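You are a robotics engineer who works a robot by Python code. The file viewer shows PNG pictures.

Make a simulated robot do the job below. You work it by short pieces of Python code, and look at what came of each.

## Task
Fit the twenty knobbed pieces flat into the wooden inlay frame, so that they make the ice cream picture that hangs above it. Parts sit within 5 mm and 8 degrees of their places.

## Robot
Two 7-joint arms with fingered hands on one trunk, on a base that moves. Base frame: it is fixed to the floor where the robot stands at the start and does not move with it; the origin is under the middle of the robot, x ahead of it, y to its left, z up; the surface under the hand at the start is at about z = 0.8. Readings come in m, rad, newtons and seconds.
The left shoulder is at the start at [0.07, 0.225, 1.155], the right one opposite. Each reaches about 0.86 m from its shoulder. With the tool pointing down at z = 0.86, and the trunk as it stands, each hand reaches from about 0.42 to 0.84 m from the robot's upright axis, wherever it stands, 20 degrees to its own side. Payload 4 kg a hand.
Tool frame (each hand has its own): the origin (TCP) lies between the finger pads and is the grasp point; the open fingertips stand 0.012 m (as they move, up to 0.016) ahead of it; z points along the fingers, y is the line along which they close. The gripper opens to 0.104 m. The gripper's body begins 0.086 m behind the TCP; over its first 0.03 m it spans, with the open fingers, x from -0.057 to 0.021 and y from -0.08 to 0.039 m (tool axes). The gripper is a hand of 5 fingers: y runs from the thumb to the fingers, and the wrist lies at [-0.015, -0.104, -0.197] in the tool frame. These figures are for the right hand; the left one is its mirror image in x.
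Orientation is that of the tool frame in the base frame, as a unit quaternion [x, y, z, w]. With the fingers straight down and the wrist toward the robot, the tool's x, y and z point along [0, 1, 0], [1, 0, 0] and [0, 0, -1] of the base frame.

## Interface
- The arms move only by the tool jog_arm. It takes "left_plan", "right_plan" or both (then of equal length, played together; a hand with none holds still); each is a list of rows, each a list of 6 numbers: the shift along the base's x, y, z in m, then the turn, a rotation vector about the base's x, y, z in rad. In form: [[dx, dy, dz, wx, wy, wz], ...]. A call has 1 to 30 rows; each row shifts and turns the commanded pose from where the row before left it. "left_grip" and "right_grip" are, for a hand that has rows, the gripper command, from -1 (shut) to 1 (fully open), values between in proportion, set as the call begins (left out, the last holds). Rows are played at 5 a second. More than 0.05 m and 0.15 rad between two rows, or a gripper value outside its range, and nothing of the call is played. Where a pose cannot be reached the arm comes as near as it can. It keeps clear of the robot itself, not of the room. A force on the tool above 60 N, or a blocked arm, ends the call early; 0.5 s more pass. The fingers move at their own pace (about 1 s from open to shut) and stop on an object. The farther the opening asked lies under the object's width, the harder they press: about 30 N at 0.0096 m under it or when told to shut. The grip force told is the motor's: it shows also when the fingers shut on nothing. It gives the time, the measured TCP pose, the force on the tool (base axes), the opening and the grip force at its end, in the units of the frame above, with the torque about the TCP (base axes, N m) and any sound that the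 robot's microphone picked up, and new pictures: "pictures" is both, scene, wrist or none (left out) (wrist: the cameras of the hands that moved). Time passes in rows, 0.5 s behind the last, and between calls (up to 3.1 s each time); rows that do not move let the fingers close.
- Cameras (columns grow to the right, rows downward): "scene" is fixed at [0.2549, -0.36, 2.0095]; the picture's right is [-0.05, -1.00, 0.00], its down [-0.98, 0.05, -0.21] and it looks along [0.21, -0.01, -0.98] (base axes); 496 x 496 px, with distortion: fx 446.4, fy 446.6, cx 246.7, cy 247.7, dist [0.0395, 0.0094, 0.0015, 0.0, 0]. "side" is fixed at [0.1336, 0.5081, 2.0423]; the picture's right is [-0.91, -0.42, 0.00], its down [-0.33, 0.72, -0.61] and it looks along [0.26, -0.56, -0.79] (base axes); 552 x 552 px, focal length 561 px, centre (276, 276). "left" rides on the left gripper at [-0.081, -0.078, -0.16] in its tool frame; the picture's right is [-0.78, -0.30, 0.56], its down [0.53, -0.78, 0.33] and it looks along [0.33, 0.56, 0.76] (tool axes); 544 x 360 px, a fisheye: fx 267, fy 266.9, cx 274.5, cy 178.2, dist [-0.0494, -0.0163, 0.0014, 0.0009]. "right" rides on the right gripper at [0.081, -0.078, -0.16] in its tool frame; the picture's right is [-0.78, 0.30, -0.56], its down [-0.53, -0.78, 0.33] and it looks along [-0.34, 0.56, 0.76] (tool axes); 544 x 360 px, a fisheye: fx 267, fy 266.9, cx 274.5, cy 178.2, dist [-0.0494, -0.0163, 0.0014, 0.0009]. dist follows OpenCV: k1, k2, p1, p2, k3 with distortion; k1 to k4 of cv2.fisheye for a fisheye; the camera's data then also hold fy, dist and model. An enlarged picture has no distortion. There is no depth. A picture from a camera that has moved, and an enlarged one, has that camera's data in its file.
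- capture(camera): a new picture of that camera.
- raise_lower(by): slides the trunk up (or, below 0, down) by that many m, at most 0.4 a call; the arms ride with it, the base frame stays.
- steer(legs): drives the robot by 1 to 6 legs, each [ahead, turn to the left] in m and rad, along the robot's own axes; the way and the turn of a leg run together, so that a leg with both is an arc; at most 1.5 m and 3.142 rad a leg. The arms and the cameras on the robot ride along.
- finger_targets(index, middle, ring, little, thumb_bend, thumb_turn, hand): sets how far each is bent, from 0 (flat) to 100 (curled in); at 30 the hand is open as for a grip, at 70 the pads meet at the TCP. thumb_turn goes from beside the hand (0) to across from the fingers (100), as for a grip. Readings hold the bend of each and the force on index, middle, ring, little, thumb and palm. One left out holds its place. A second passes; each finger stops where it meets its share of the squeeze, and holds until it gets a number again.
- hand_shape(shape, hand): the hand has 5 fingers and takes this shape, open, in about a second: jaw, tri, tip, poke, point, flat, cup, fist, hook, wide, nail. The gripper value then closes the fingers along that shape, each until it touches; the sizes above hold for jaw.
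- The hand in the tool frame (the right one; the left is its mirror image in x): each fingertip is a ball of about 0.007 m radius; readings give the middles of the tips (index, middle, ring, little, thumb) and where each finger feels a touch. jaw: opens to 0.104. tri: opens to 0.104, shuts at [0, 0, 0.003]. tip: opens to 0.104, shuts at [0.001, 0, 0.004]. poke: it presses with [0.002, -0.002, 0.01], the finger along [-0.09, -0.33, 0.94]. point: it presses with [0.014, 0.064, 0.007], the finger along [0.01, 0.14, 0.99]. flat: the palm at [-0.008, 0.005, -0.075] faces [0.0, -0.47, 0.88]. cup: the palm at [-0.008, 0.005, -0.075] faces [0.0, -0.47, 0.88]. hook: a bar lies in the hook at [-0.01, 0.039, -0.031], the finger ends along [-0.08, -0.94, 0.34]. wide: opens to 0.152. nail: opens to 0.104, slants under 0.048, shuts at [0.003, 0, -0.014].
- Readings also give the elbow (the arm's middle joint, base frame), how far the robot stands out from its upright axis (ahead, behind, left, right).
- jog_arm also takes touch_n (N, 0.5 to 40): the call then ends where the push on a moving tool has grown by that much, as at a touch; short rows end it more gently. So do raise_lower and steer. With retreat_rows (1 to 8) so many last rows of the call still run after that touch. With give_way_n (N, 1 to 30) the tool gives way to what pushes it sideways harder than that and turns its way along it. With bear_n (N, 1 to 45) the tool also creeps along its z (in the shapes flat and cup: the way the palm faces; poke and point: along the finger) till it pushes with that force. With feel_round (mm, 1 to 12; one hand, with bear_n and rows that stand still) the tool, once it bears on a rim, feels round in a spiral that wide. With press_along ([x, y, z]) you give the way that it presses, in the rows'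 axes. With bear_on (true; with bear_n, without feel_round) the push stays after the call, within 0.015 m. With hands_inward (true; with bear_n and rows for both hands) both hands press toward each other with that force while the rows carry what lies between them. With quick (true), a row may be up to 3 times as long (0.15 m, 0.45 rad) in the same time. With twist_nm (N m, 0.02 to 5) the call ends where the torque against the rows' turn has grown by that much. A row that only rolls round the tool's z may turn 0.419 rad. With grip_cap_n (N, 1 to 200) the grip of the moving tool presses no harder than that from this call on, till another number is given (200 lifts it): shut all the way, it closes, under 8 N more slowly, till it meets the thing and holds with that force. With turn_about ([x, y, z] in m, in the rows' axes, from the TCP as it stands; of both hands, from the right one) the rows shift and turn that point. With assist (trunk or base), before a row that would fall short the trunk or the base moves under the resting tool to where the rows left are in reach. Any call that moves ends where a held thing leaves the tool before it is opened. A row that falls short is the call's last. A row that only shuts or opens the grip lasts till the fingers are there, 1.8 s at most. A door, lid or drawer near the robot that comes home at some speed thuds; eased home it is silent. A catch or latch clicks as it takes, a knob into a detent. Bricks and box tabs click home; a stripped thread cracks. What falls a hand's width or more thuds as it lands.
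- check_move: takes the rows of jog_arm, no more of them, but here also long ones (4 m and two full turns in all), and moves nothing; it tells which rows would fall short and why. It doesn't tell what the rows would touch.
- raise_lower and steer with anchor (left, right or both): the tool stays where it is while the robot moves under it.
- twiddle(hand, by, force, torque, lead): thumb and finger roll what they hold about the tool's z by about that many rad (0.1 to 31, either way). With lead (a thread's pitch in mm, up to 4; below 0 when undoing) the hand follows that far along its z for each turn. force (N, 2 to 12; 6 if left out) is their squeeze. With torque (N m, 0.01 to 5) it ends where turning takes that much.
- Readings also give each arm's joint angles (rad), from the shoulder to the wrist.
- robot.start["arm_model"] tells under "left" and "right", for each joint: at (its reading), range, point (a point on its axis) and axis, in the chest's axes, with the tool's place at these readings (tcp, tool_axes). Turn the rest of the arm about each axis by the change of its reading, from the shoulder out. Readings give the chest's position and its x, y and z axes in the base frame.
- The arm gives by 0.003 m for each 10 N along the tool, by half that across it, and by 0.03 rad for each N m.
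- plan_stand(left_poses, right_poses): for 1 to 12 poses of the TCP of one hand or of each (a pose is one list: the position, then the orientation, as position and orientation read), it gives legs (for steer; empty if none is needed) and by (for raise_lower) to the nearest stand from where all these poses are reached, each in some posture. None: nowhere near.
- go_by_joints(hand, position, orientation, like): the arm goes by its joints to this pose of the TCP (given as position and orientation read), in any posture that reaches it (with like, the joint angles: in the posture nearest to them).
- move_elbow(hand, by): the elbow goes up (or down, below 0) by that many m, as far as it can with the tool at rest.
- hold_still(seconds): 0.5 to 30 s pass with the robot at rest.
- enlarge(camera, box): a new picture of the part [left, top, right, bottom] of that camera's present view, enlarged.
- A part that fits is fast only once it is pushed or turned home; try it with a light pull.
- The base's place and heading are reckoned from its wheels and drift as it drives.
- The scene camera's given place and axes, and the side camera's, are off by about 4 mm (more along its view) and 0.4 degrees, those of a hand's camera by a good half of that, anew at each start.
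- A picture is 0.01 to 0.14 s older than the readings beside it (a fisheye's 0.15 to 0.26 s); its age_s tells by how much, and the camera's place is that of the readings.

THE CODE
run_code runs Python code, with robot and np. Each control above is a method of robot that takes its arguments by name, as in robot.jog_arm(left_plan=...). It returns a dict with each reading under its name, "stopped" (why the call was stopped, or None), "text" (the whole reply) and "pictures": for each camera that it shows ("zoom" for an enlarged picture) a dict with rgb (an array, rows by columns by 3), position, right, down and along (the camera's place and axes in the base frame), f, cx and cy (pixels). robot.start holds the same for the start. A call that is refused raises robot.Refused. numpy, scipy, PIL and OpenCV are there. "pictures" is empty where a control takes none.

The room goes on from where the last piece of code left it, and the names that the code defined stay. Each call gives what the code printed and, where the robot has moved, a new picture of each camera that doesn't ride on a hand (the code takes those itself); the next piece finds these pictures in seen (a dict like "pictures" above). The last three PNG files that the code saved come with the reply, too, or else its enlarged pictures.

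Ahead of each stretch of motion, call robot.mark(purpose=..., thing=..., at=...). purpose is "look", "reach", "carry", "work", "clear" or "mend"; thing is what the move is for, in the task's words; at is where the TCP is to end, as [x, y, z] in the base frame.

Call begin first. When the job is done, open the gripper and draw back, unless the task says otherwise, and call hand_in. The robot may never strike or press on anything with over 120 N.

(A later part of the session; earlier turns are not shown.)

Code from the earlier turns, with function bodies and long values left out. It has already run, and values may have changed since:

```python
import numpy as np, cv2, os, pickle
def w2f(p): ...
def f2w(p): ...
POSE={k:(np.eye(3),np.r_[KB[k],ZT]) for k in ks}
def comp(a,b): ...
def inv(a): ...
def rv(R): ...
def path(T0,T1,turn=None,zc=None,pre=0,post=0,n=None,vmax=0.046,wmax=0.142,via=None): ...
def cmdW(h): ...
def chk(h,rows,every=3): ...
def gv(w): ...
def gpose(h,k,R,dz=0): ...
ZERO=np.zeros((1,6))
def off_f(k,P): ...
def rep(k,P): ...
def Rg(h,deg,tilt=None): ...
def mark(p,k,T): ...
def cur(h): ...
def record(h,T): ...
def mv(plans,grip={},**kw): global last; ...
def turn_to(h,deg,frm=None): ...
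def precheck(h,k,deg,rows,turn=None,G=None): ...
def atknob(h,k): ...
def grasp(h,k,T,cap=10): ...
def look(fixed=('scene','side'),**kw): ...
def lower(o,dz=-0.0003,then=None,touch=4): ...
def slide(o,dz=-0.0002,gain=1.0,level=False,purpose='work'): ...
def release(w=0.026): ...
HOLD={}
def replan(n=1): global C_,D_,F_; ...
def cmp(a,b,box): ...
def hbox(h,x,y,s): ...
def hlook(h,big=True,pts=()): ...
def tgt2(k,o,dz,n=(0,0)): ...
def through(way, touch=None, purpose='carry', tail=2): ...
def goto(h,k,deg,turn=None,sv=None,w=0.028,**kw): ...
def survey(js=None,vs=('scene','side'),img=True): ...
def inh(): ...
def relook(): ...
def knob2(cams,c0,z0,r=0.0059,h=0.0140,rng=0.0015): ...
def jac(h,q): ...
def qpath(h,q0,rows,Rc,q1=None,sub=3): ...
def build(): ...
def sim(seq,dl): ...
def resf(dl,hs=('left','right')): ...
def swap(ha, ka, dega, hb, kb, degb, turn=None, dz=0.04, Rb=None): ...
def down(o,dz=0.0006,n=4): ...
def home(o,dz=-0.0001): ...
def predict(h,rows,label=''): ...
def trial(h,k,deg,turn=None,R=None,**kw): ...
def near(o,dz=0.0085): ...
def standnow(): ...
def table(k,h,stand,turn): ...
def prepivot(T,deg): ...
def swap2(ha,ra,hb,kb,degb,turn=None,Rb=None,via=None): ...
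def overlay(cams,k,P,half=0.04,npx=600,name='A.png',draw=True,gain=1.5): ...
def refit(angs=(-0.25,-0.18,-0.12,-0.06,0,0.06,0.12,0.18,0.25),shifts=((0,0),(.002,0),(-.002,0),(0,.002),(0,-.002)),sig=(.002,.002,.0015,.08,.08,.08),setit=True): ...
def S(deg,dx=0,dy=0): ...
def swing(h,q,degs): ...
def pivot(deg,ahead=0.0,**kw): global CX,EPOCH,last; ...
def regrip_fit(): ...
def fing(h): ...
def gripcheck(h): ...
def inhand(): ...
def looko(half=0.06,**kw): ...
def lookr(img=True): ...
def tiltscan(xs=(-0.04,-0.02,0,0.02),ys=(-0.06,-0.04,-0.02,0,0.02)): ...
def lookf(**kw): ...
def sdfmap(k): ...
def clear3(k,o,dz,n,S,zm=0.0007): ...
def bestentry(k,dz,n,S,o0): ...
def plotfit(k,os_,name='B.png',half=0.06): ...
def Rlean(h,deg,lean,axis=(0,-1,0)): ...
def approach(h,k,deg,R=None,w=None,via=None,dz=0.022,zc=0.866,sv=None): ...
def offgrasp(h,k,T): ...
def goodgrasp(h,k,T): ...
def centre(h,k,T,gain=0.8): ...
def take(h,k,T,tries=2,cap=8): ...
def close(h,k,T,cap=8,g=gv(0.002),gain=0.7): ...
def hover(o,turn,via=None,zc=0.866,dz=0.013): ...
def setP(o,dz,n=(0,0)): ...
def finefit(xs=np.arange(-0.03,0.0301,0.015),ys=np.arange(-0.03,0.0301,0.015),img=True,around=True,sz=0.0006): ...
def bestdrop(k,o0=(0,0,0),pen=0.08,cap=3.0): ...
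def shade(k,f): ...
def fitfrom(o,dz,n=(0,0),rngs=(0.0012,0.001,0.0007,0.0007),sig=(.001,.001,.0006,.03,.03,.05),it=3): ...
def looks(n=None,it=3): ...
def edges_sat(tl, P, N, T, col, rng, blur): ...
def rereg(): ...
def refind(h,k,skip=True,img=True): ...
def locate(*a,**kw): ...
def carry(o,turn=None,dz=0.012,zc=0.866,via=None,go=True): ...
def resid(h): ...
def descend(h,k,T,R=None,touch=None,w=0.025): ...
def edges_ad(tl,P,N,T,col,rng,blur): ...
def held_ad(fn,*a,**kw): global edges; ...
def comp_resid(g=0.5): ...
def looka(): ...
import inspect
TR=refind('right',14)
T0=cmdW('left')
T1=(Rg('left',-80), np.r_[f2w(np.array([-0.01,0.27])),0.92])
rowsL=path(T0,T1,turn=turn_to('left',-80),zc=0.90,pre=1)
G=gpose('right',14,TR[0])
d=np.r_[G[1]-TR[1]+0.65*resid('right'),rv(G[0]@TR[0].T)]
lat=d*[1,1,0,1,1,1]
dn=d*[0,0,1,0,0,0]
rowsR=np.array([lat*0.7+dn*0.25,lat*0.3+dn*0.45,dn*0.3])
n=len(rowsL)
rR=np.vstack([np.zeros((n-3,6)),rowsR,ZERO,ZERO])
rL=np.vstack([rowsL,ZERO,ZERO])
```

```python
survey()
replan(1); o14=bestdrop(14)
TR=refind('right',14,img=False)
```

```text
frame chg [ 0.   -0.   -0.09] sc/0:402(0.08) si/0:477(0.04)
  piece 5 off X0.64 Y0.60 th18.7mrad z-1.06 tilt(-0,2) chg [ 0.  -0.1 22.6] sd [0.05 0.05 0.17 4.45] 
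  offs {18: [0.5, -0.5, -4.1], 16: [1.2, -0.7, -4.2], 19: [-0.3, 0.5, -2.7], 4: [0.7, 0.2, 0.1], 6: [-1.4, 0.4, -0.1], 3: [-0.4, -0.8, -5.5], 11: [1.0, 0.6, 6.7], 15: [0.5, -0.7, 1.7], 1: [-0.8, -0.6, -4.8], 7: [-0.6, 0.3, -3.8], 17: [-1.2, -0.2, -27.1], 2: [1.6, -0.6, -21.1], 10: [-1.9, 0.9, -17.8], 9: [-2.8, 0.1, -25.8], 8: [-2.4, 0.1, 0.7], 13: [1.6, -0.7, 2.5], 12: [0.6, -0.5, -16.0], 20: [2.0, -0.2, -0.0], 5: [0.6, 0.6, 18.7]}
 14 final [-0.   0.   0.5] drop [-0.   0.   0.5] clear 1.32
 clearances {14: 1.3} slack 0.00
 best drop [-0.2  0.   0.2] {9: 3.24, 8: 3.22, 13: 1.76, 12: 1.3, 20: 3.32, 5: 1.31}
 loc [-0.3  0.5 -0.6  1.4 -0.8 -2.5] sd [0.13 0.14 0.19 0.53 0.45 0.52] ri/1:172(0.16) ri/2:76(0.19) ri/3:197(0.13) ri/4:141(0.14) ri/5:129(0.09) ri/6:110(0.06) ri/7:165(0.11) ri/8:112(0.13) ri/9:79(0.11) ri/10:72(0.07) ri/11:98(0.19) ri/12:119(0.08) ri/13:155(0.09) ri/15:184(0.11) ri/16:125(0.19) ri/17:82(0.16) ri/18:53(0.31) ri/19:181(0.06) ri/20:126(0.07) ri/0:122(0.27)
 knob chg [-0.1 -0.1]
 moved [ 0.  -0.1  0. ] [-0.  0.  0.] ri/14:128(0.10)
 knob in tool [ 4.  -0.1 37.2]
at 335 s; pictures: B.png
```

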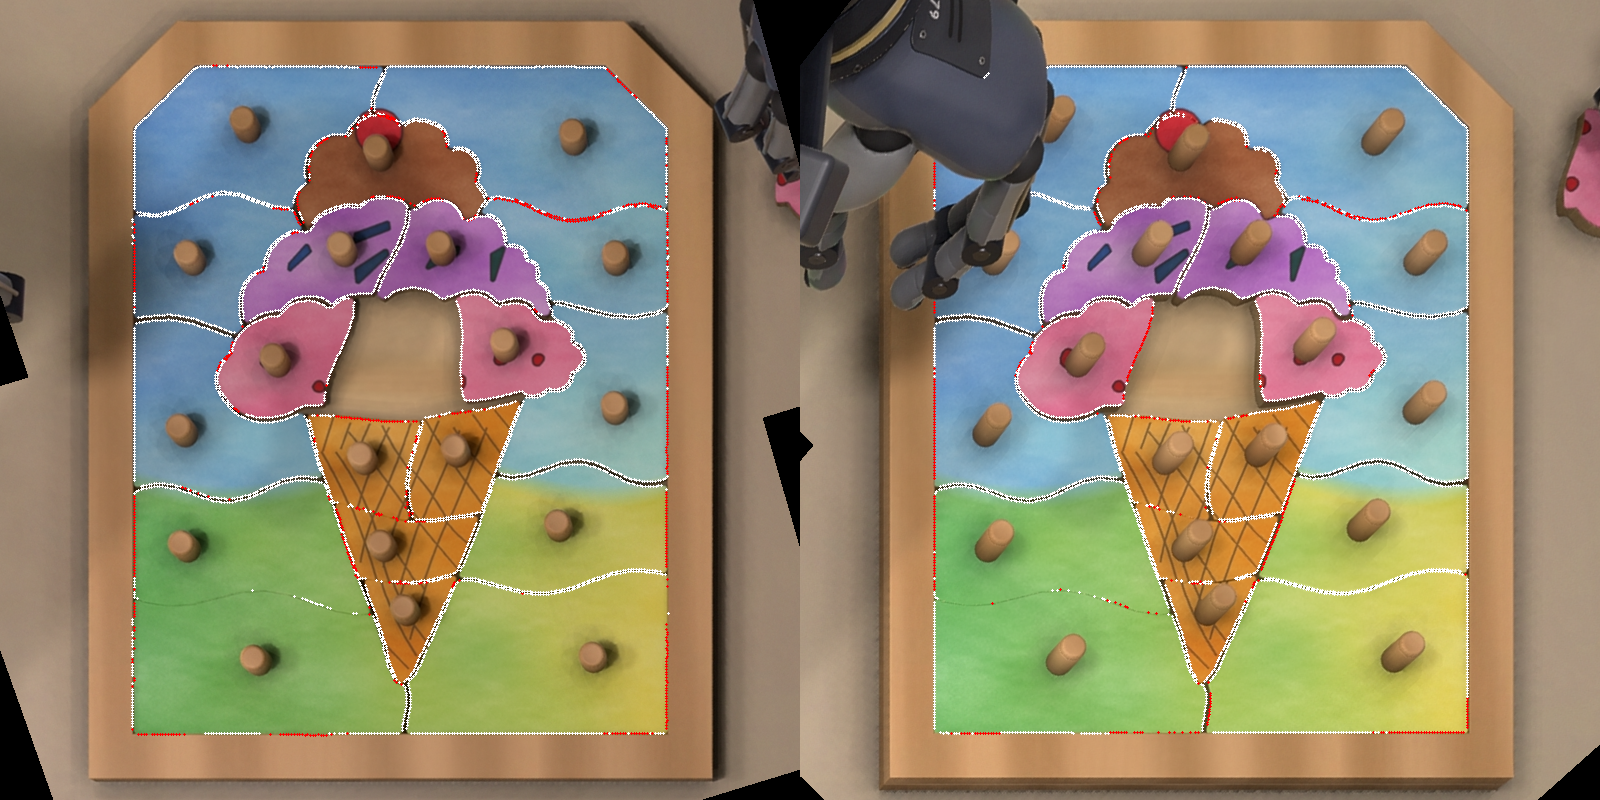

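```python
G=gpose('right',14,TR[0]); d=np.r_[G[1]-TR[1]+0.65*resid('right'),rv(G[0]@TR[0].T)]; lat=d*[1,1,0,1,1,1]; dn=d*[0,0,1,0,0,0]
print(np.round(d*1e3,1))
rowsR=np.vstack([np.array([lat*0.7+dn*0.25,lat*0.3+dn*0.45,dn*0.3]),ZERO,ZERO])
mark('reach',14,G)
mv({'left':rL[n-3:],'right':rowsR},{'right':gv(0.024)})
fing('right')
TR=refind('right',14)
print(np.round(offgrasp('right',14,TR)*1e3,1))
```

```text
[ -1.6   0.1 -22.6   0.    0.    0. ]
 l t335.6 f[-0.0087  0.2697] z0.9190 yaw-80.0 | vs cmd [ 1.1 -1.1 -1.1] [-6. -0.  1.] | F[0.3, 0.5, 0.4] w0.0178 g0.0 | q[ 1.26  0.77 -1.24  1.6   1.83 -1.22 -0.85] elb[-0.28  0.54  1.08]
 r t335.6 f[ 0.109  -0.1984] z0.8213 yaw110.0 | vs cmd [ 0.1 -1.   0.4] [-0. -4.  0.] | F[-0.1, 0.1, -0.3] w0.0223 g0.0 | q[ 1.39  0.81 -1.72  0.89  2.31 -1.4  -1.84] elb[-0.14 -0.34  1.11]
  F [0.0, 0.0, 0.1, 0.0, 0.0, 0.0] w 0.0223 g 0.0 tips [[8.4, 18.8, 3.6], [-8.4, 18.5, 4.5], [0.5, -19.8, 3.0]] touch [None, None, None]
 loc [ 0.1 -1.  -0.2 -0.6  1.7  0.1] sd [0.12 0.17 0.2  0.55 0.54 0.59] ri/1:174(0.12) ri/2:87(0.19) ri/3:120(0.14) ri/4:177(0.08) ri/5:132(0.10) ri/6:102(0.10) ri/7:161(0.10) ri/8:113(0.13) ri/9:81(0.13) ri/10:78(0.07) ri/11:111(0.18) ri/12:103(0.07) ri/13:148(0.10) ri/15:184(0.08) ri/16:132(0.16) ri/17:86(0.14) ri/18:35(0.34) ri/19:74(0.06) ri/20:134(0.07) ri/0:129(0.19)
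 knob chg [-0.3  0. ]
 moved [-0.1  0.   0. ] [-0.  0.  2.] ri/14:84(0.07)
 knob in tool [ 0.8 -0.2 14.7]
[0.8 0.3 0.4]
at 336 s; pictures: scene, side, C.png
```

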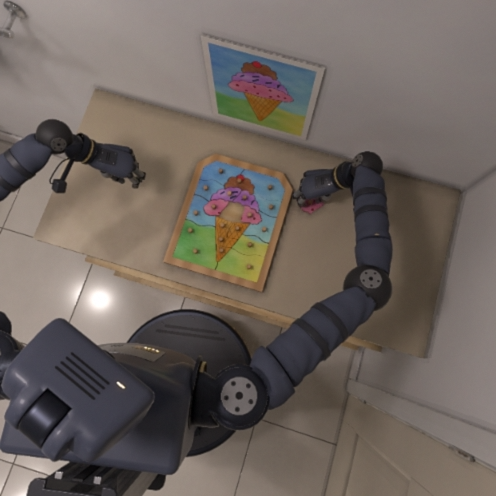

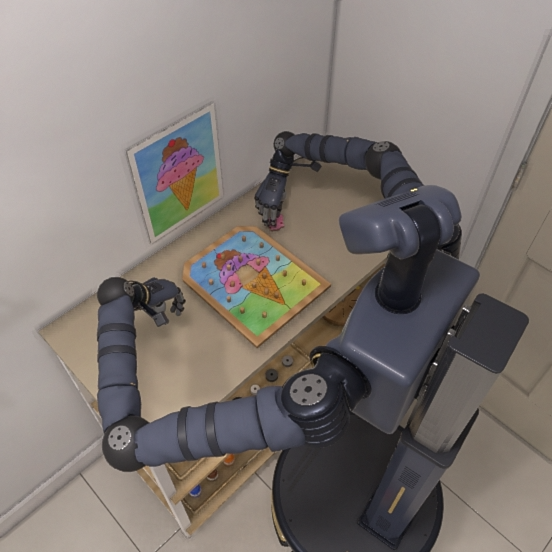

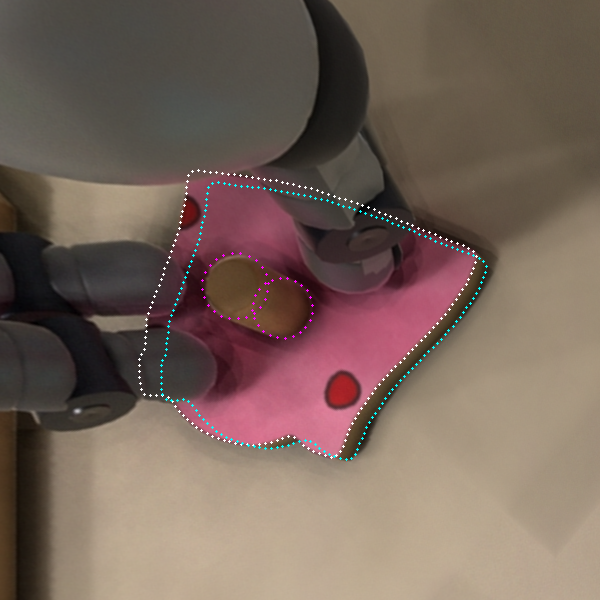

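```python
ok=close('right',14,TR); print(ok)
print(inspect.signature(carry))
```

```text
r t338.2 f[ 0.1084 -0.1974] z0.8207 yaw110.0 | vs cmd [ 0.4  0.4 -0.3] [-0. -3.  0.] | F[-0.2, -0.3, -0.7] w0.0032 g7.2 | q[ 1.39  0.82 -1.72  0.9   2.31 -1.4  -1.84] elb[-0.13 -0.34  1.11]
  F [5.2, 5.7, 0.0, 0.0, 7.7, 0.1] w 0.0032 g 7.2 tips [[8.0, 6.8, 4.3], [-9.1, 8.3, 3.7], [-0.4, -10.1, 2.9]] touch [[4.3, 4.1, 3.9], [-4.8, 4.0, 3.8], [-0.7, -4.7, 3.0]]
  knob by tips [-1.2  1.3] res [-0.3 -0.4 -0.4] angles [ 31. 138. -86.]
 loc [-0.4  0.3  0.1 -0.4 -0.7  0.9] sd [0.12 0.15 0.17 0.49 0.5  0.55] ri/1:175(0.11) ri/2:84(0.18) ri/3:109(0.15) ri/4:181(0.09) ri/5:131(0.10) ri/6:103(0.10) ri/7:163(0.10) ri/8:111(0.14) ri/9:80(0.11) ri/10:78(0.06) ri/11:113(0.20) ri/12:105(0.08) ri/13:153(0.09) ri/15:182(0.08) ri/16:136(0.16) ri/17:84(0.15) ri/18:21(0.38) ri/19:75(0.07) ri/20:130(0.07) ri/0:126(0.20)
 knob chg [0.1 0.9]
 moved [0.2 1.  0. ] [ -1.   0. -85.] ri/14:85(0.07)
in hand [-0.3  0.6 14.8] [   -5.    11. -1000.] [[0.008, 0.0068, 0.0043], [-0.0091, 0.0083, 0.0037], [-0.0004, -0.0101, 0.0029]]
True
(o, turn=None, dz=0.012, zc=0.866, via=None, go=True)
at 338 s; pictures: scene, side, C.png
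```

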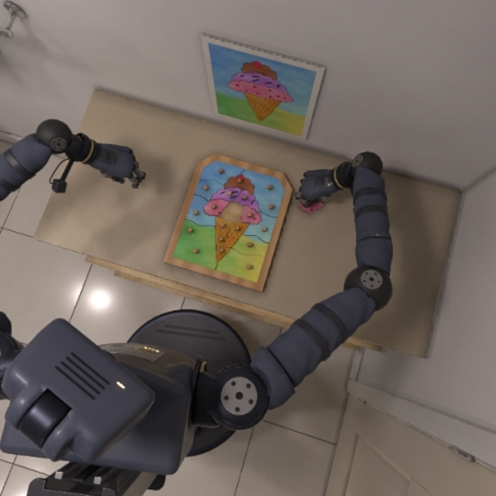

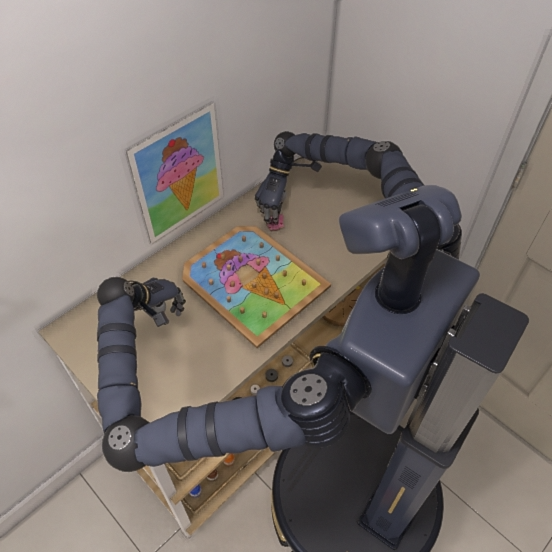

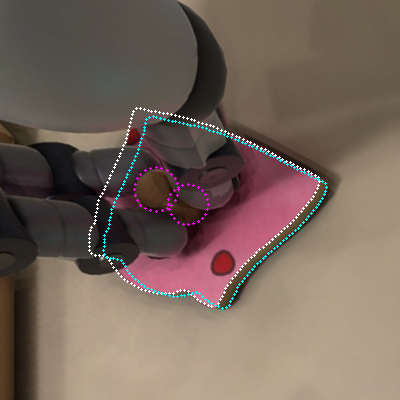

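```python
r=carry(o14,turn=-157.5,dz=0.013,go=False); print(r)
```

```text
25 every row is in reach {} 0.136
False
at 338 s; pictures: scene, side
```

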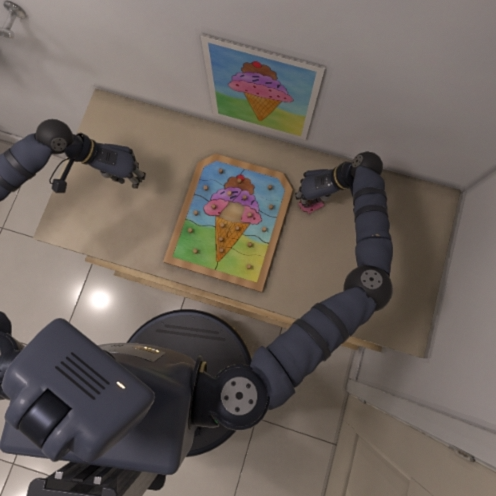

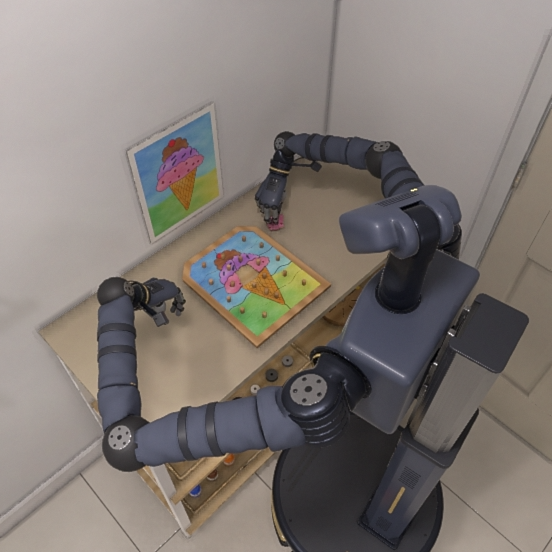

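```python
T1r=comp(tgt2(14,o14,0.013),inv(HOLD['INH']))
rows=path(cmdW('right'),T1r,turn=np.radians(-157.5),zc=0.866,pre=1,post=1)
print(len(rows)); print(np.round(rows,3)); predict('right',rows,'carry14')
```

```text
24
[[ 0.     0.     0.02   0.     0.     0.   ]
 [-0.     0.003  0.024  0.    -0.    -0.042]
 [-0.001  0.009  0.001  0.    -0.    -0.11 ]
 [-0.001  0.011  0.     0.    -0.    -0.136]
 [-0.001  0.011  0.     0.    -0.    -0.136]
 [-0.001  0.011  0.     0.    -0.    -0.136]
 [-0.001  0.011  0.     0.    -0.    -0.136]
 [-0.001  0.011  0.     0.    -0.    -0.136]
 [-0.001  0.011  0.    -0.    -0.    -0.136]
 [-0.001  0.011  0.    -0.    -0.    -0.136]
 [-0.001  0.011  0.    -0.    -0.    -0.136]
 [-0.001  0.011  0.    -0.    -0.    -0.136]
 [-0.001  0.011  0.    -0.    -0.    -0.136]
 [-0.001  0.011  0.    -0.    -0.    -0.136]
 [-0.001  0.011  0.    -0.    -0.    -0.136]
 [-0.001  0.011  0.    -0.    -0.    -0.136]
 [-0.001  0.011  0.    -0.    -0.    -0.136]
 [-0.001  0.011  0.    -0.    -0.    -0.136]
 [-0.001  0.011  0.    -0.    -0.    -0.136]
 [-0.001  0.011  0.    -0.     0.    -0.136]
 [-0.001  0.011  0.    -0.     0.    -0.136]
 [-0.001  0.009 -0.003 -0.     0.    -0.11 ]
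 [-0.     0.003 -0.014 -0.     0.    -0.042]
 [ 0.     0.    -0.009  0.     0.     0.   ]]
  carry14 joint margins [1.21 0.84 0.46 0.46 0.55 0.2  0.59] elbow zmin 1.11 Ymin -0.42 walls [0.065 0.25 ] q6 min 0.55
at 338 s; pictures: none, as the robot has not moved
```

```python
hover(o14,-157.5)
```

```text
25 every row is in reach {} 0.136
 r t343.7 f[ 0.0162 -0.0006] z0.8404 yaw-47.3 | vs cmd [-1.8  0.6 -1.5] [ 3. -4.  4.] | F[-1.1, 0.0, -0.5] w0.0026 g7.6 | q[ 1.5   0.43 -1.88  1.82  0.99 -1.78  2.44] elb[-0.08 -0.22  1.13]
  F [5.3, 6.0, 0.0, 0.0, 7.2, 0.0] w 0.0026 g 7.6 tips [[9.0, 6.0, 3.7], [-7.4, 7.2, 4.3], [0.5, -11.3, 2.8]] touch [[4.7, 3.7, 4.0], [-4.8, 3.6, 4.0], [-0.1, -4.9, 3.1]]
 loc [ 0.  -0.   0.6 -0.6  1.5  0.4] sd [0.04 0.04 0.06 0.64 0.6  0.38] ri/1:83(0.15) ri/2:127(0.17) ri/3:62(0.06) ri/4:252(0.05) ri/5:143(0.11) ri/6:110(0.10) ri/7:214(0.09) ri/8:50(0.12) ri/9:85(0.17) ri/10:88(0.14) ri/11:185(0.07) ri/12:9(0.04) ri/13:99(0.09) ri/15:20(0.10) ri/16:91(0.18) ri/17:58(0.11) ri/18:216(0.07) ri/19:10(0.26) ri/20:174(0.06) ri/0:128(0.06)
 held [-0.1   1.11  0.14 23.66 26.13 12.38] sd [ 0.14  0.29  0.31 14.01 13.73  6.5 ] ri/14:85(0.05) si/14:66(0.17)
 tool err [-1.09 -1.56 -0.65] [ 2.  -3.9  4. ]
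piece 14 off X-1.69 Y-0.50 th16.6mrad z11.49 tilt(19,-4) clear {9: 1.31, 8: 1.84, 13: 3.13, 12: 0.67, 20: 5.12, 5: 2.28}
145 -0.14 (0, 0) piece 14 off X-1.71 Y-0.27 th14.6mrad z11.61 tilt(18,-15) ri/14:85(0.04) si/14:62(0.11) [ 0.2  0.3  0.4 14.6 15.9  6.4]
145 -0.07 (0, 0) piece 14 off X-1.70 Y-0.27 th15.3mrad z11.59 tilt(18,-16) ri/14:85(0.04) si/14:62(0.12) [ 0.2  0.3  0.4 14.5 15.9  6.3]
145 0 (0, 0) piece 14 off X-1.69 Y-0.26 th16.0mrad z11.58 tilt(17,-17) ri/14:85(0.04) si/14:62(0.11) [ 0.2  0.3  0.4 14.4 16.   6.3]
145 0.07 (0, 0) piece 14 off X-1.68 Y-0.26 th16.7mrad z11.57 tilt(17,-18) ri/14:85(0.04) si/14:62(0.12) [ 0.2  0.3  0.4 14.5 16.1  6.3]
145 0.14 (0, 0) piece 14 off X-1.67 Y-0.25 th17.4mrad z11.56 tilt(17,-18) ri/14:85(0.04) si/14:63(0.11) [ 0.2  0.3  0.4 14.6 16.3  6.4]
{9: 1.31, 8: 1.83, 13: 3.04, 12: 0.94, 20: 5.1, 5: 2.0}
 fine piece 14 off X-1.68 Y-0.22 th16.4mrad z11.58 tilt(17,-19) best 138 sd [10.6 13.4  0.1  0.2  2.9  0.2] {9: 1.29, 8: 1.88, 13: 2.98, 12: 0.97, 20: 5.1, 5: 1.98}
in hand [ 0.2 -0.7 14.5] [  -1.   53. -999.] [[0.009, 0.006, 0.0037], [-0.0074, 0.0072, 0.0043], [0.0005, -0.0113, 0.0028]]
at 344 s; pictures: scene, side, A.png
```

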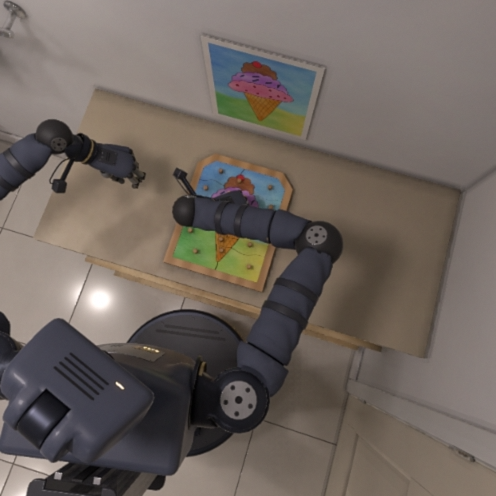

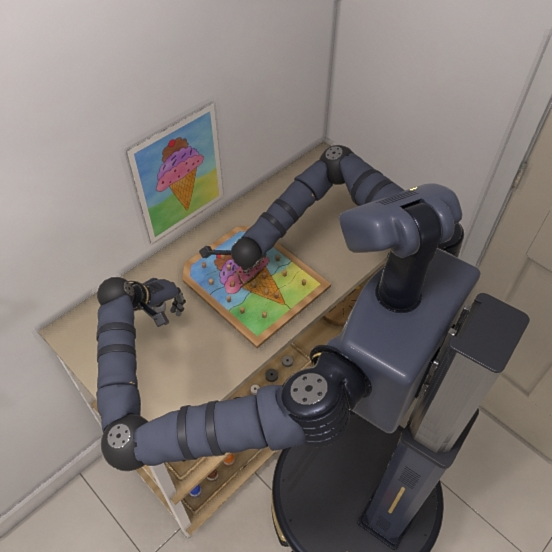

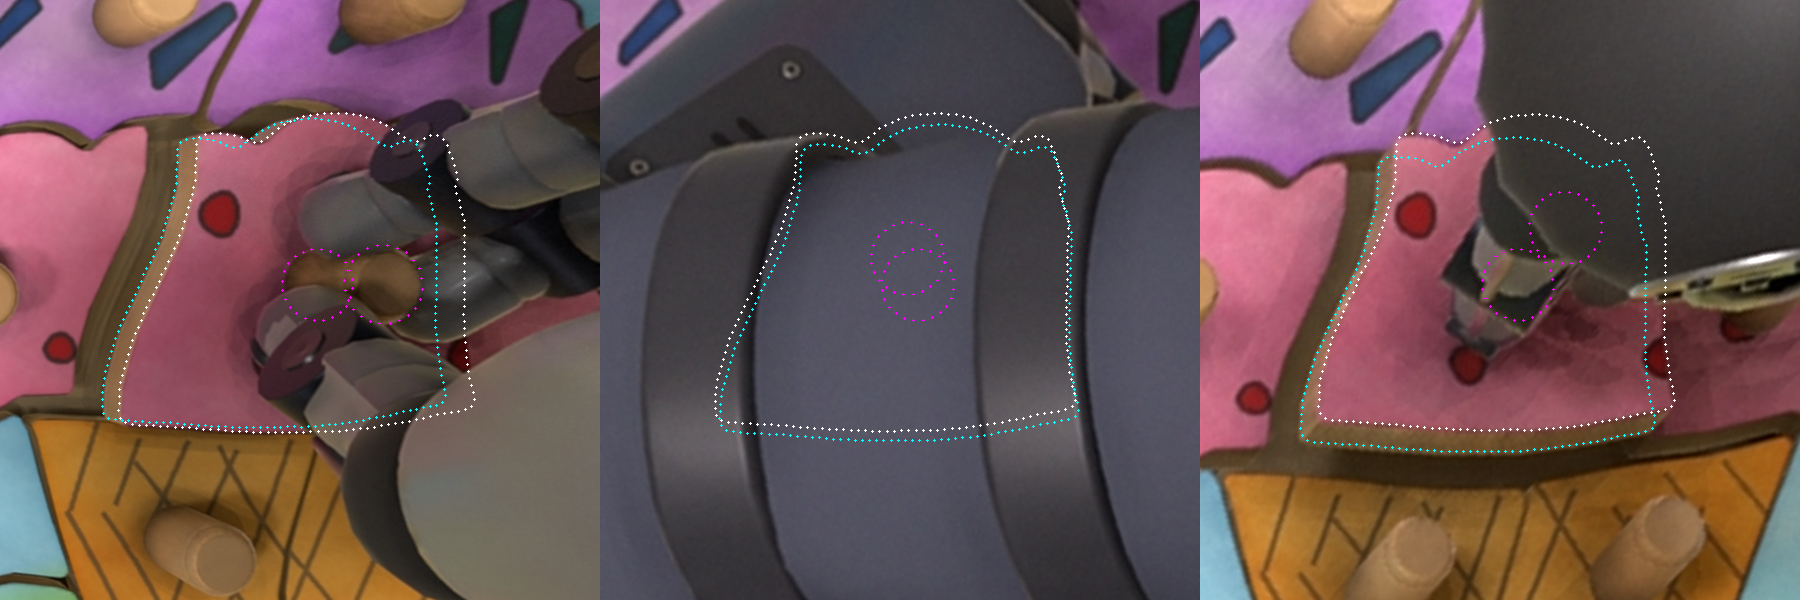

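```python
setP(off_f(14,HOLD['P']),0.0126,(0.008,-0.008))
through([(tgt2(14,(-0.0006,0.0001,0.0),0.008),2,'l')],touch=4)
looka()
```

```text
r t344.9 f[0.0187 0.0008] z0.8367 yaw-48.8 | vs cmd [ 0.4  0.9 -0.2] [ 0.  3. -7.] | F[-0.4, -0.7, -0.5] w0.0023 g8.0 | q[ 1.49  0.41 -1.88  1.79  0.99 -1.79  2.45] elb[-0.08 -0.22  1.13]
 loc [-0.9 -0.   0.2  0.5  1.2  9.7] sd [0.04 0.04 0.06 0.62 0.61 0.39] ri/1:66(0.16) ri/2:126(0.19) ri/3:47(0.05) ri/4:252(0.05) ri/5:107(0.08) ri/6:106(0.10) ri/7:209(0.09) ri/8:57(0.09) ri/9:81(0.23) ri/10:91(0.14) ri/11:186(0.07) ri/12:10(0.06) ri/13:100(0.10) ri/15:21(0.10) ri/16:96(0.18) ri/17:50(0.11) ri/18:214(0.07) ri/19:9(0.24) ri/20:173(0.06) ri/0:118(0.06)
 held [ 0.06  0.1   0.5  19.89 21.88 -6.49] sd [ 0.12  0.21  0.27 11.59 11.16  5.36] ri/14:86(0.05) si/14:88(0.09)
 tool err [-0.45  1.01 -0.58] [-0.5  4.8  2.4]
piece 14 off X-1.09 Y1.22 th-4.0mrad z6.92 tilt(32,-11) clear {9: 2.33, 8: 2.43, 13: 1.91, 12: 2.47, 20: 4.13, 5: 0.08}
piece 14 off X-1.14 Y1.28 th-5.4mrad z7.08 tilt(33,-9) ri/14:86(0.04) si/14:89(0.08) {9: 2.32, 8: 2.36, 13: 1.94, 12: 2.54, 20: 4.15, 5: -0.0}
in hand [ 0.3 -0.8 13.8] [  15.   65. -998.] [[0.009, 0.006, 0.0037], [-0.0074, 0.0072, 0.0043], [0.0005, -0.0113, 0.0028]]
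 fine piece 14 off X-1.15 Y1.24 th-5.1mrad z7.10 tilt(33,-5) best 157 sd [7.5 9.8 0.1 0.1 2.4 0.1] {9: 2.31, 8: 2.36, 13: 1.96, 12: 2.5, 20: 4.16, 5: 0.04}
  F [5.4, 6.1, 0.0, 0.0, 7.1, 0.0] w 0.0023 g 8.0 tips [[9.0, 6.0, 3.7], [-7.4, 7.2, 4.3], [0.5, -11.3, 2.8]] touch [[5.2, 4.4, 4.0], [-5.8, 3.8, 2.8], [0.4, -5.7, 3.2]]
at 345 s; pictures: scene, side, A.png
```

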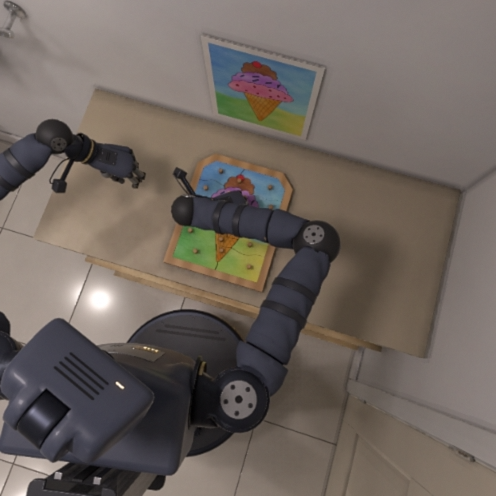

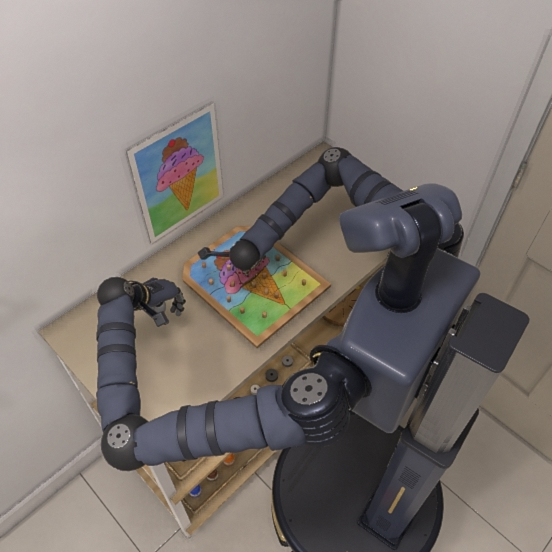

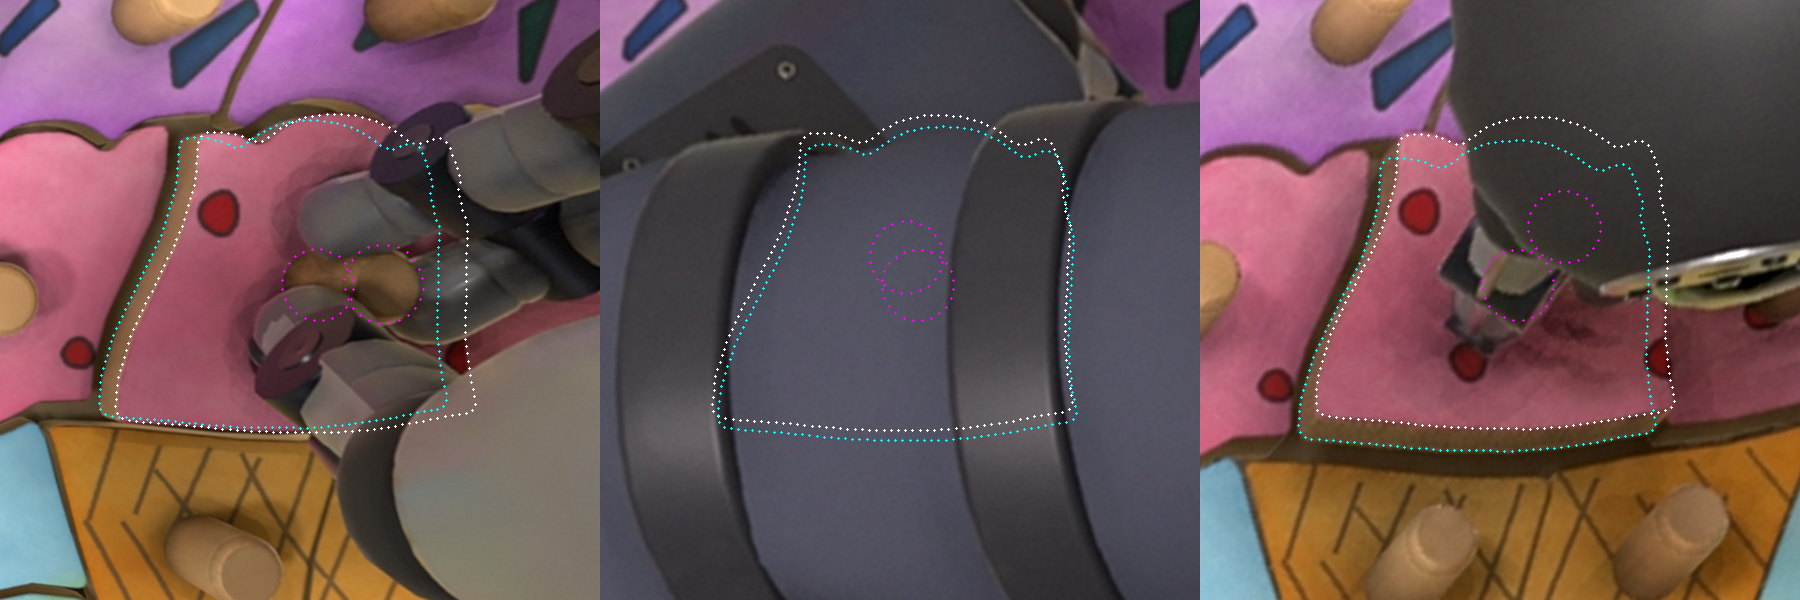

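```python
setP(off_f(14,HOLD['P']),0.0079,(0.015,-0.004))
through([(tgt2(14,(-0.0007,0.0001,-0.002),0.0008),3,'v')],touch=4)
looka()
```

```text
r t346.4 f[ 0.0187 -0.0023] z0.8283 yaw-48.3 | vs cmd [-0.5 -1.2 -1.5] [-1.  1.  0.] | F[-0.7, 0.7, 0.0] w0.0012 g8.0 | q[ 1.48  0.41 -1.89  1.8   0.96 -1.79  2.47] elb[-0.08 -0.22  1.12]
 loc [-0.4  0.5 -0.9  1.  -0.8  1.3] sd [0.04 0.04 0.06 0.6  0.66 0.39] ri/1:43(0.16) ri/2:124(0.17) ri/3:8(0.13) ri/4:252(0.04) ri/5:147(0.08) ri/6:92(0.10) ri/7:198(0.08) ri/8:57(0.07) ri/9:101(0.22) ri/10:87(0.12) ri/11:186(0.07) ri/12:10(0.07) ri/13:105(0.10) ri/15:14(0.09) ri/16:96(0.16) ri/17:31(0.15) ri/18:214(0.06) ri/19:4(0.20) ri/20:174(0.06) ri/0:93(0.07)
 held [  0.11  -0.52  -0.3   -2.05  15.19 -12.18] sd [ 0.11  0.21  0.28 10.78 12.18  4.77] ri/14:90(0.06) si/14:85(0.08)
 tool err [ 0.33 -0.88  0.08] [ 0.  -0.5 -6.8]
piece 14 off X-0.07 Y-1.23 th-20.9mrad z-0.42 tilt(13,7) clear {9: 3.94, 8: 2.74, 13: 1.99, 12: -0.06, 20: 2.89, 5: 2.08}
piece 14 off X-0.05 Y-1.42 th-22.2mrad z-0.66 tilt(22,12) ri/14:94(0.05) si/14:84(0.07) {9: 3.95, 8: 2.69, 13: 1.88, 12: -0.27, 20: 2.86, 5: 2.25}
in hand [ 0.1 -0.1 14.6] [  30.   55. -998.] [[0.0094, 0.0064, 0.0034], [-0.0074, 0.0072, 0.0043], [0.0, -0.0096, 0.0028]]
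 fine piece 14 off X-0.04 Y-1.43 th-21.5mrad z-0.67 tilt(21,12) best 159 sd [9.3 9.3 0.  0.1 2.8 0.1] {9: 3.96, 8: 2.72, 13: 1.88, 12: -0.28, 20: 2.86, 5: 2.27}
  F [5.5, 6.6, 0.0, 0.0, 7.3, 0.1] w 0.0012 g 8.0 tips [[9.4, 6.4, 3.4], [-7.4, 7.2, 4.3], [0.0, -9.6, 2.8]] touch [[5.0, 3.8, 4.3], [-5.0, 3.7, 3.7], [0.4, -5.4, 3.4]]
at 346 s; pictures: scene, side, A.png
```

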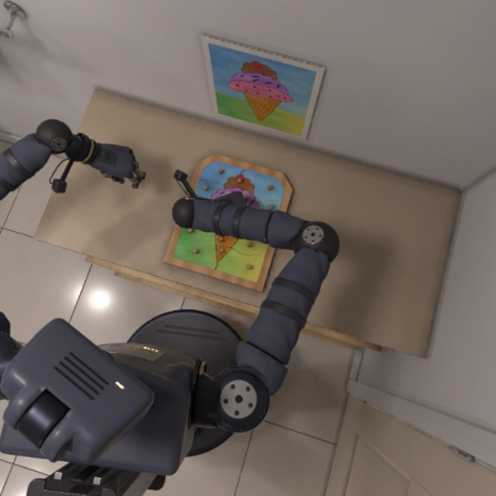

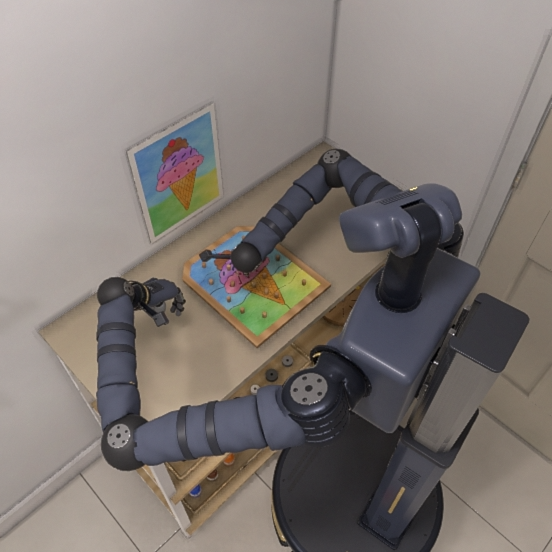

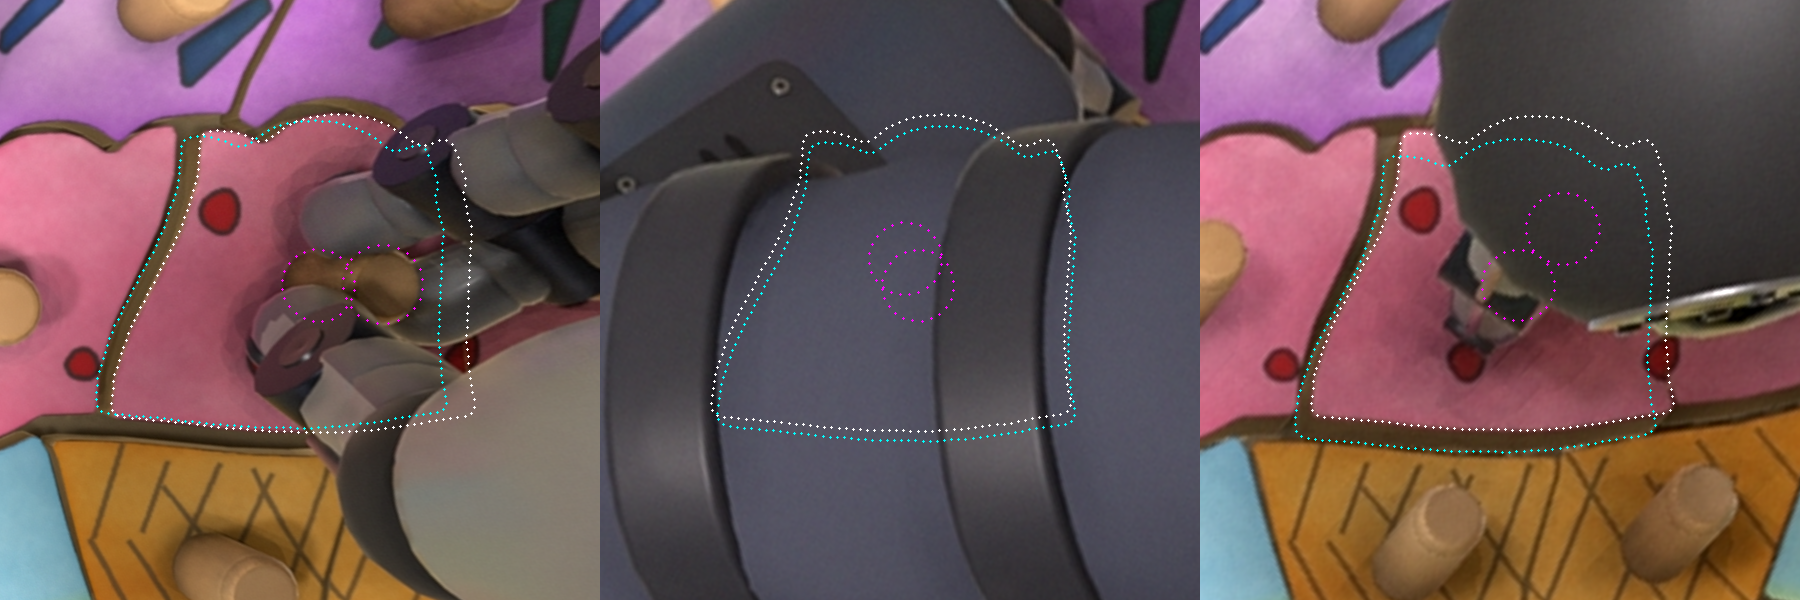

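```python
setP(off_f(14,HOLD['P']),0.0004,(0.01,0.005))
through([(tgt2(14,(-0.0002,-0.0008,-0.005),0.0004,(0.005,0.003)),2,'l')],purpose='work',grip_cap_n=2.5)
looka()
```

```text
r t347.7 f[ 0.0174 -0.0022] z0.8283 yaw-47.4 | vs cmd [-1.6 -1.  -1.1] [0. 1. 0.] | F[0.6, -0.7, 0.5] w0.0020 g2.9 | q[ 1.48  0.41 -1.9   1.81  0.95 -1.78  2.46] elb[-0.08 -0.22  1.12]
 loc [ 0.2 -0.3  0.8  0.   0.2  0.6] sd [0.04 0.04 0.06 0.6  0.68 0.39] ri/1:35(0.15) ri/2:121(0.19) ri/3:5(0.14) ri/4:252(0.04) ri/5:137(0.09) ri/6:96(0.11) ri/7:202(0.08) ri/8:50(0.08) ri/9:94(0.23) ri/10:90(0.12) ri/11:186(0.08) ri/12:10(0.06) ri/13:112(0.10) ri/15:12(0.09) ri/16:94(0.17) ri/17:30(0.13) ri/18:216(0.07) ri/19:4(0.20) ri/20:174(0.06) ri/0:97(0.08)
 held [ -0.28   0.15  -0.07   2.57   6.34 -49.96] sd [ 0.12  0.18  0.27  9.75 10.9   5.05] ri/14:86(0.05) si/14:82(0.06)
 tool err [-0.66  0.55 -0.52] [ 0.3 -2.8  2. ]
piece 14 off X-1.14 Y-0.19 th-53.0mrad z-1.19 tilt(9,2) clear {9: 2.88, 8: 1.24, 13: 2.72, 12: 0.59, 20: 3.45, 5: 0.45}
piece 14 off X-1.19 Y-0.23 th-55.8mrad z-1.20 tilt(13,5) ri/14:90(0.03) si/14:84(0.07) {9: 2.82, 8: 1.13, 13: 2.7, 12: 0.53, 20: 3.44, 5: 0.43}
in hand [-0.2 -0.4 14.6] [  25.   58. -998.] [[0.0094, 0.0064, 0.0034], [-0.0082, 0.0069, 0.0037], [0.0005, -0.0114, 0.0031]]
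 fine piece 14 off X-1.17 Y-0.24 th-54.9mrad z-1.17 tilt(11,6) best 156 sd [9.1 9.6 0.1 0.1 2.9 0.1] {9: 2.84, 8: 1.16, 13: 2.7, 12: 0.53, 20: 3.44, 5: 0.46}
  F [3.5, 3.8, 0.0, 0.0, 3.0, 0.0] w 0.002 g 2.9 tips [[9.4, 6.4, 3.4], [-8.2, 6.9, 3.7], [0.5, -11.4, 3.1]] touch [[3.9, 3.9, 3.5], [-5.2, 4.3, 4.3], [0.1, -4.7, 2.9]]
at 348 s; pictures: scene, side, A.png
```

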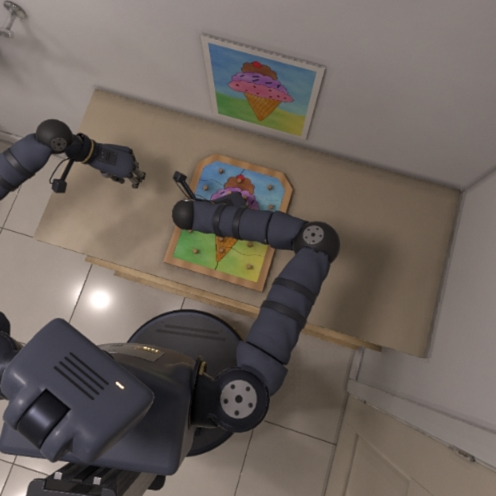

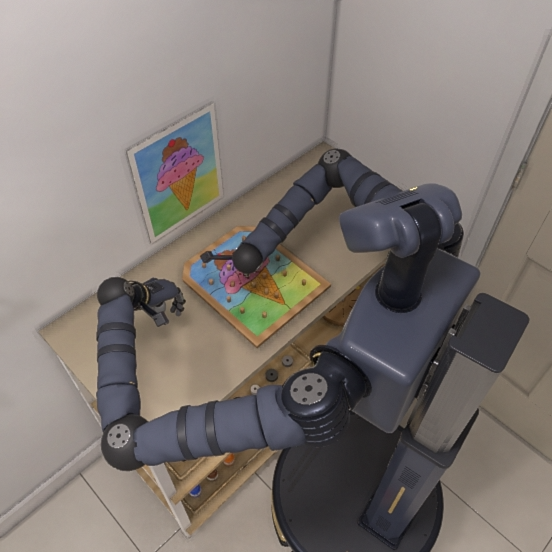

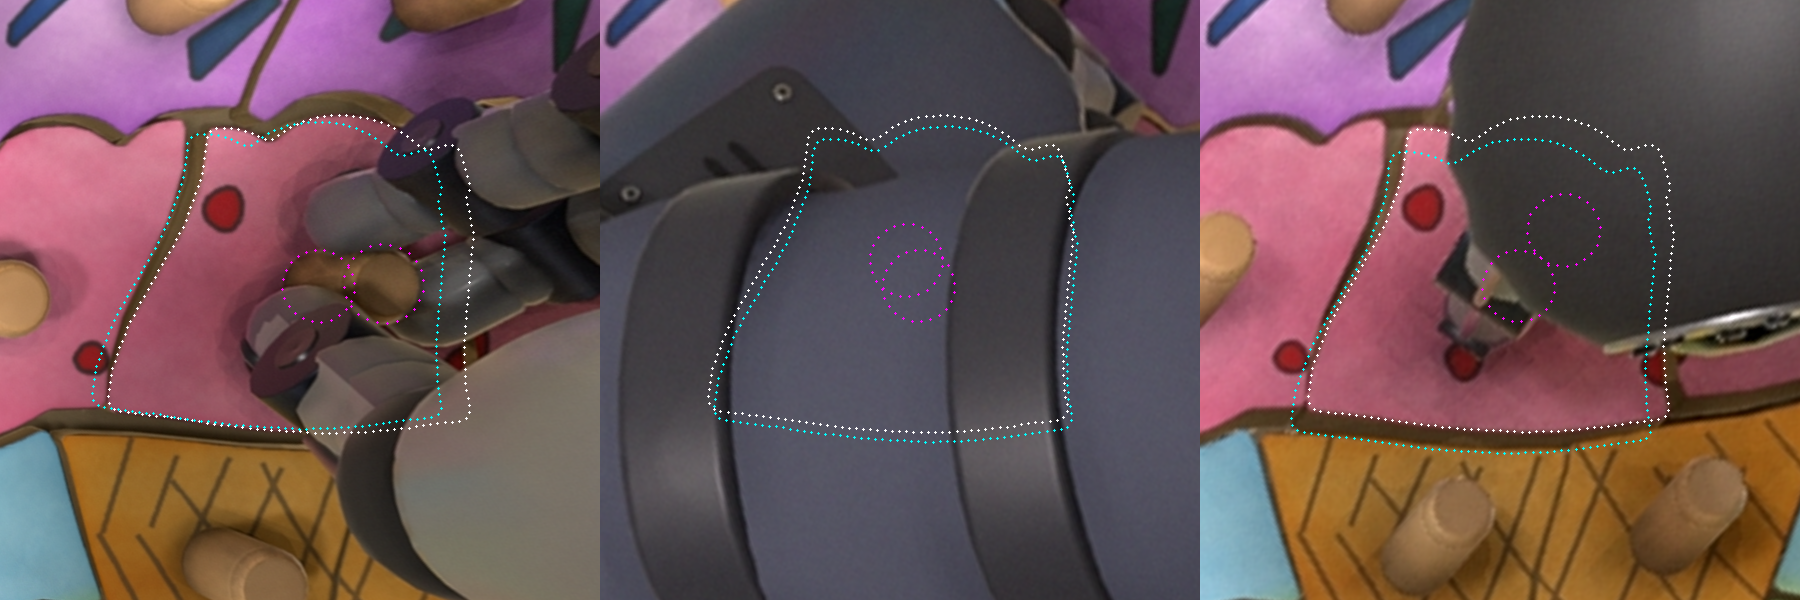

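```python
release(0.018)
fing('right')
T=refind('right',14)
print(off_f(14,POSE[14]))
T0=cmdW('right')
for yaw,p in [(-10,(-0.03,-0.24)),(0,(-0.05,-0.25)),(20,(-0.03,-0.26)),(-25,(-0.03,-0.25))]:
    T1=(Rg('right',yaw), np.r_[f2w(np.array(p)),0.93])
    rows=path(T0,T1,turn=turn_to('right',yaw),zc=0.90,pre=1)
    print(yaw,len(rows)); predict('right',rows,'out')
```

```text
F [0.0, 0.0, 0.1, 0.0, 0.1, 0.1] w 0.0159 g 0.0 tips [[9.1, 17.2, 5.5], [-9.0, 15.8, 4.2], [-0.7, -17.7, 3.0]] touch [None, None, None]
 loc [ 0.4 -0.4  0.7  0.1  0.1  0. ] sd [0.04 0.04 0.07 0.6  0.68 0.39] ri/1:32(0.16) ri/2:125(0.18) ri/3:5(0.14) ri/4:252(0.05) ri/5:149(0.08) ri/6:96(0.11) ri/7:203(0.08) ri/8:44(0.09) ri/9:74(0.22) ri/10:91(0.12) ri/11:185(0.08) ri/12:15(0.06) ri/13:101(0.10) ri/15:14(0.06) ri/16:89(0.18) ri/17:30(0.15) ri/18:217(0.06) ri/19:4(0.20) ri/20:174(0.06) ri/0:92(0.09)
 knob chg [-0.1  0.9]
 moved [-0.2  0.9  0. ] [ 0.  0. 25.] ri/14:82(0.07)
 knob in tool [ 0.  -1.3 14.2]
[-0.00161992  0.00050606 -0.03002116]
-10 9
  out joint margins [1.12 0.81 0.58 0.14 1.82 0.15 0.54] elbow zmin 1.12 Ymin -0.48 walls [0.217 0.288] q6 min 1.24
0 9
  out joint margins [1.09 0.81 0.56 0.09 1.82 0.16 0.54] elbow zmin 1.12 Ymin -0.49 walls [0.217 0.28 ] q6 min 1.13
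20 12
  out joint margins [1.08 0.81 0.55 0.17 1.63 0.16 0.54] elbow zmin 1.12 Ymin -0.49 walls [0.217 0.234] q6 min 0.92
-25 9
  out joint margins [1.14 0.81 0.6  0.14 1.81 0.15 0.54] elbow zmin 1.12 Ymin -0.47 walls [0.217 0.276] q6 min 1.43
at 349 s; pictures: scene, side, C.png
```

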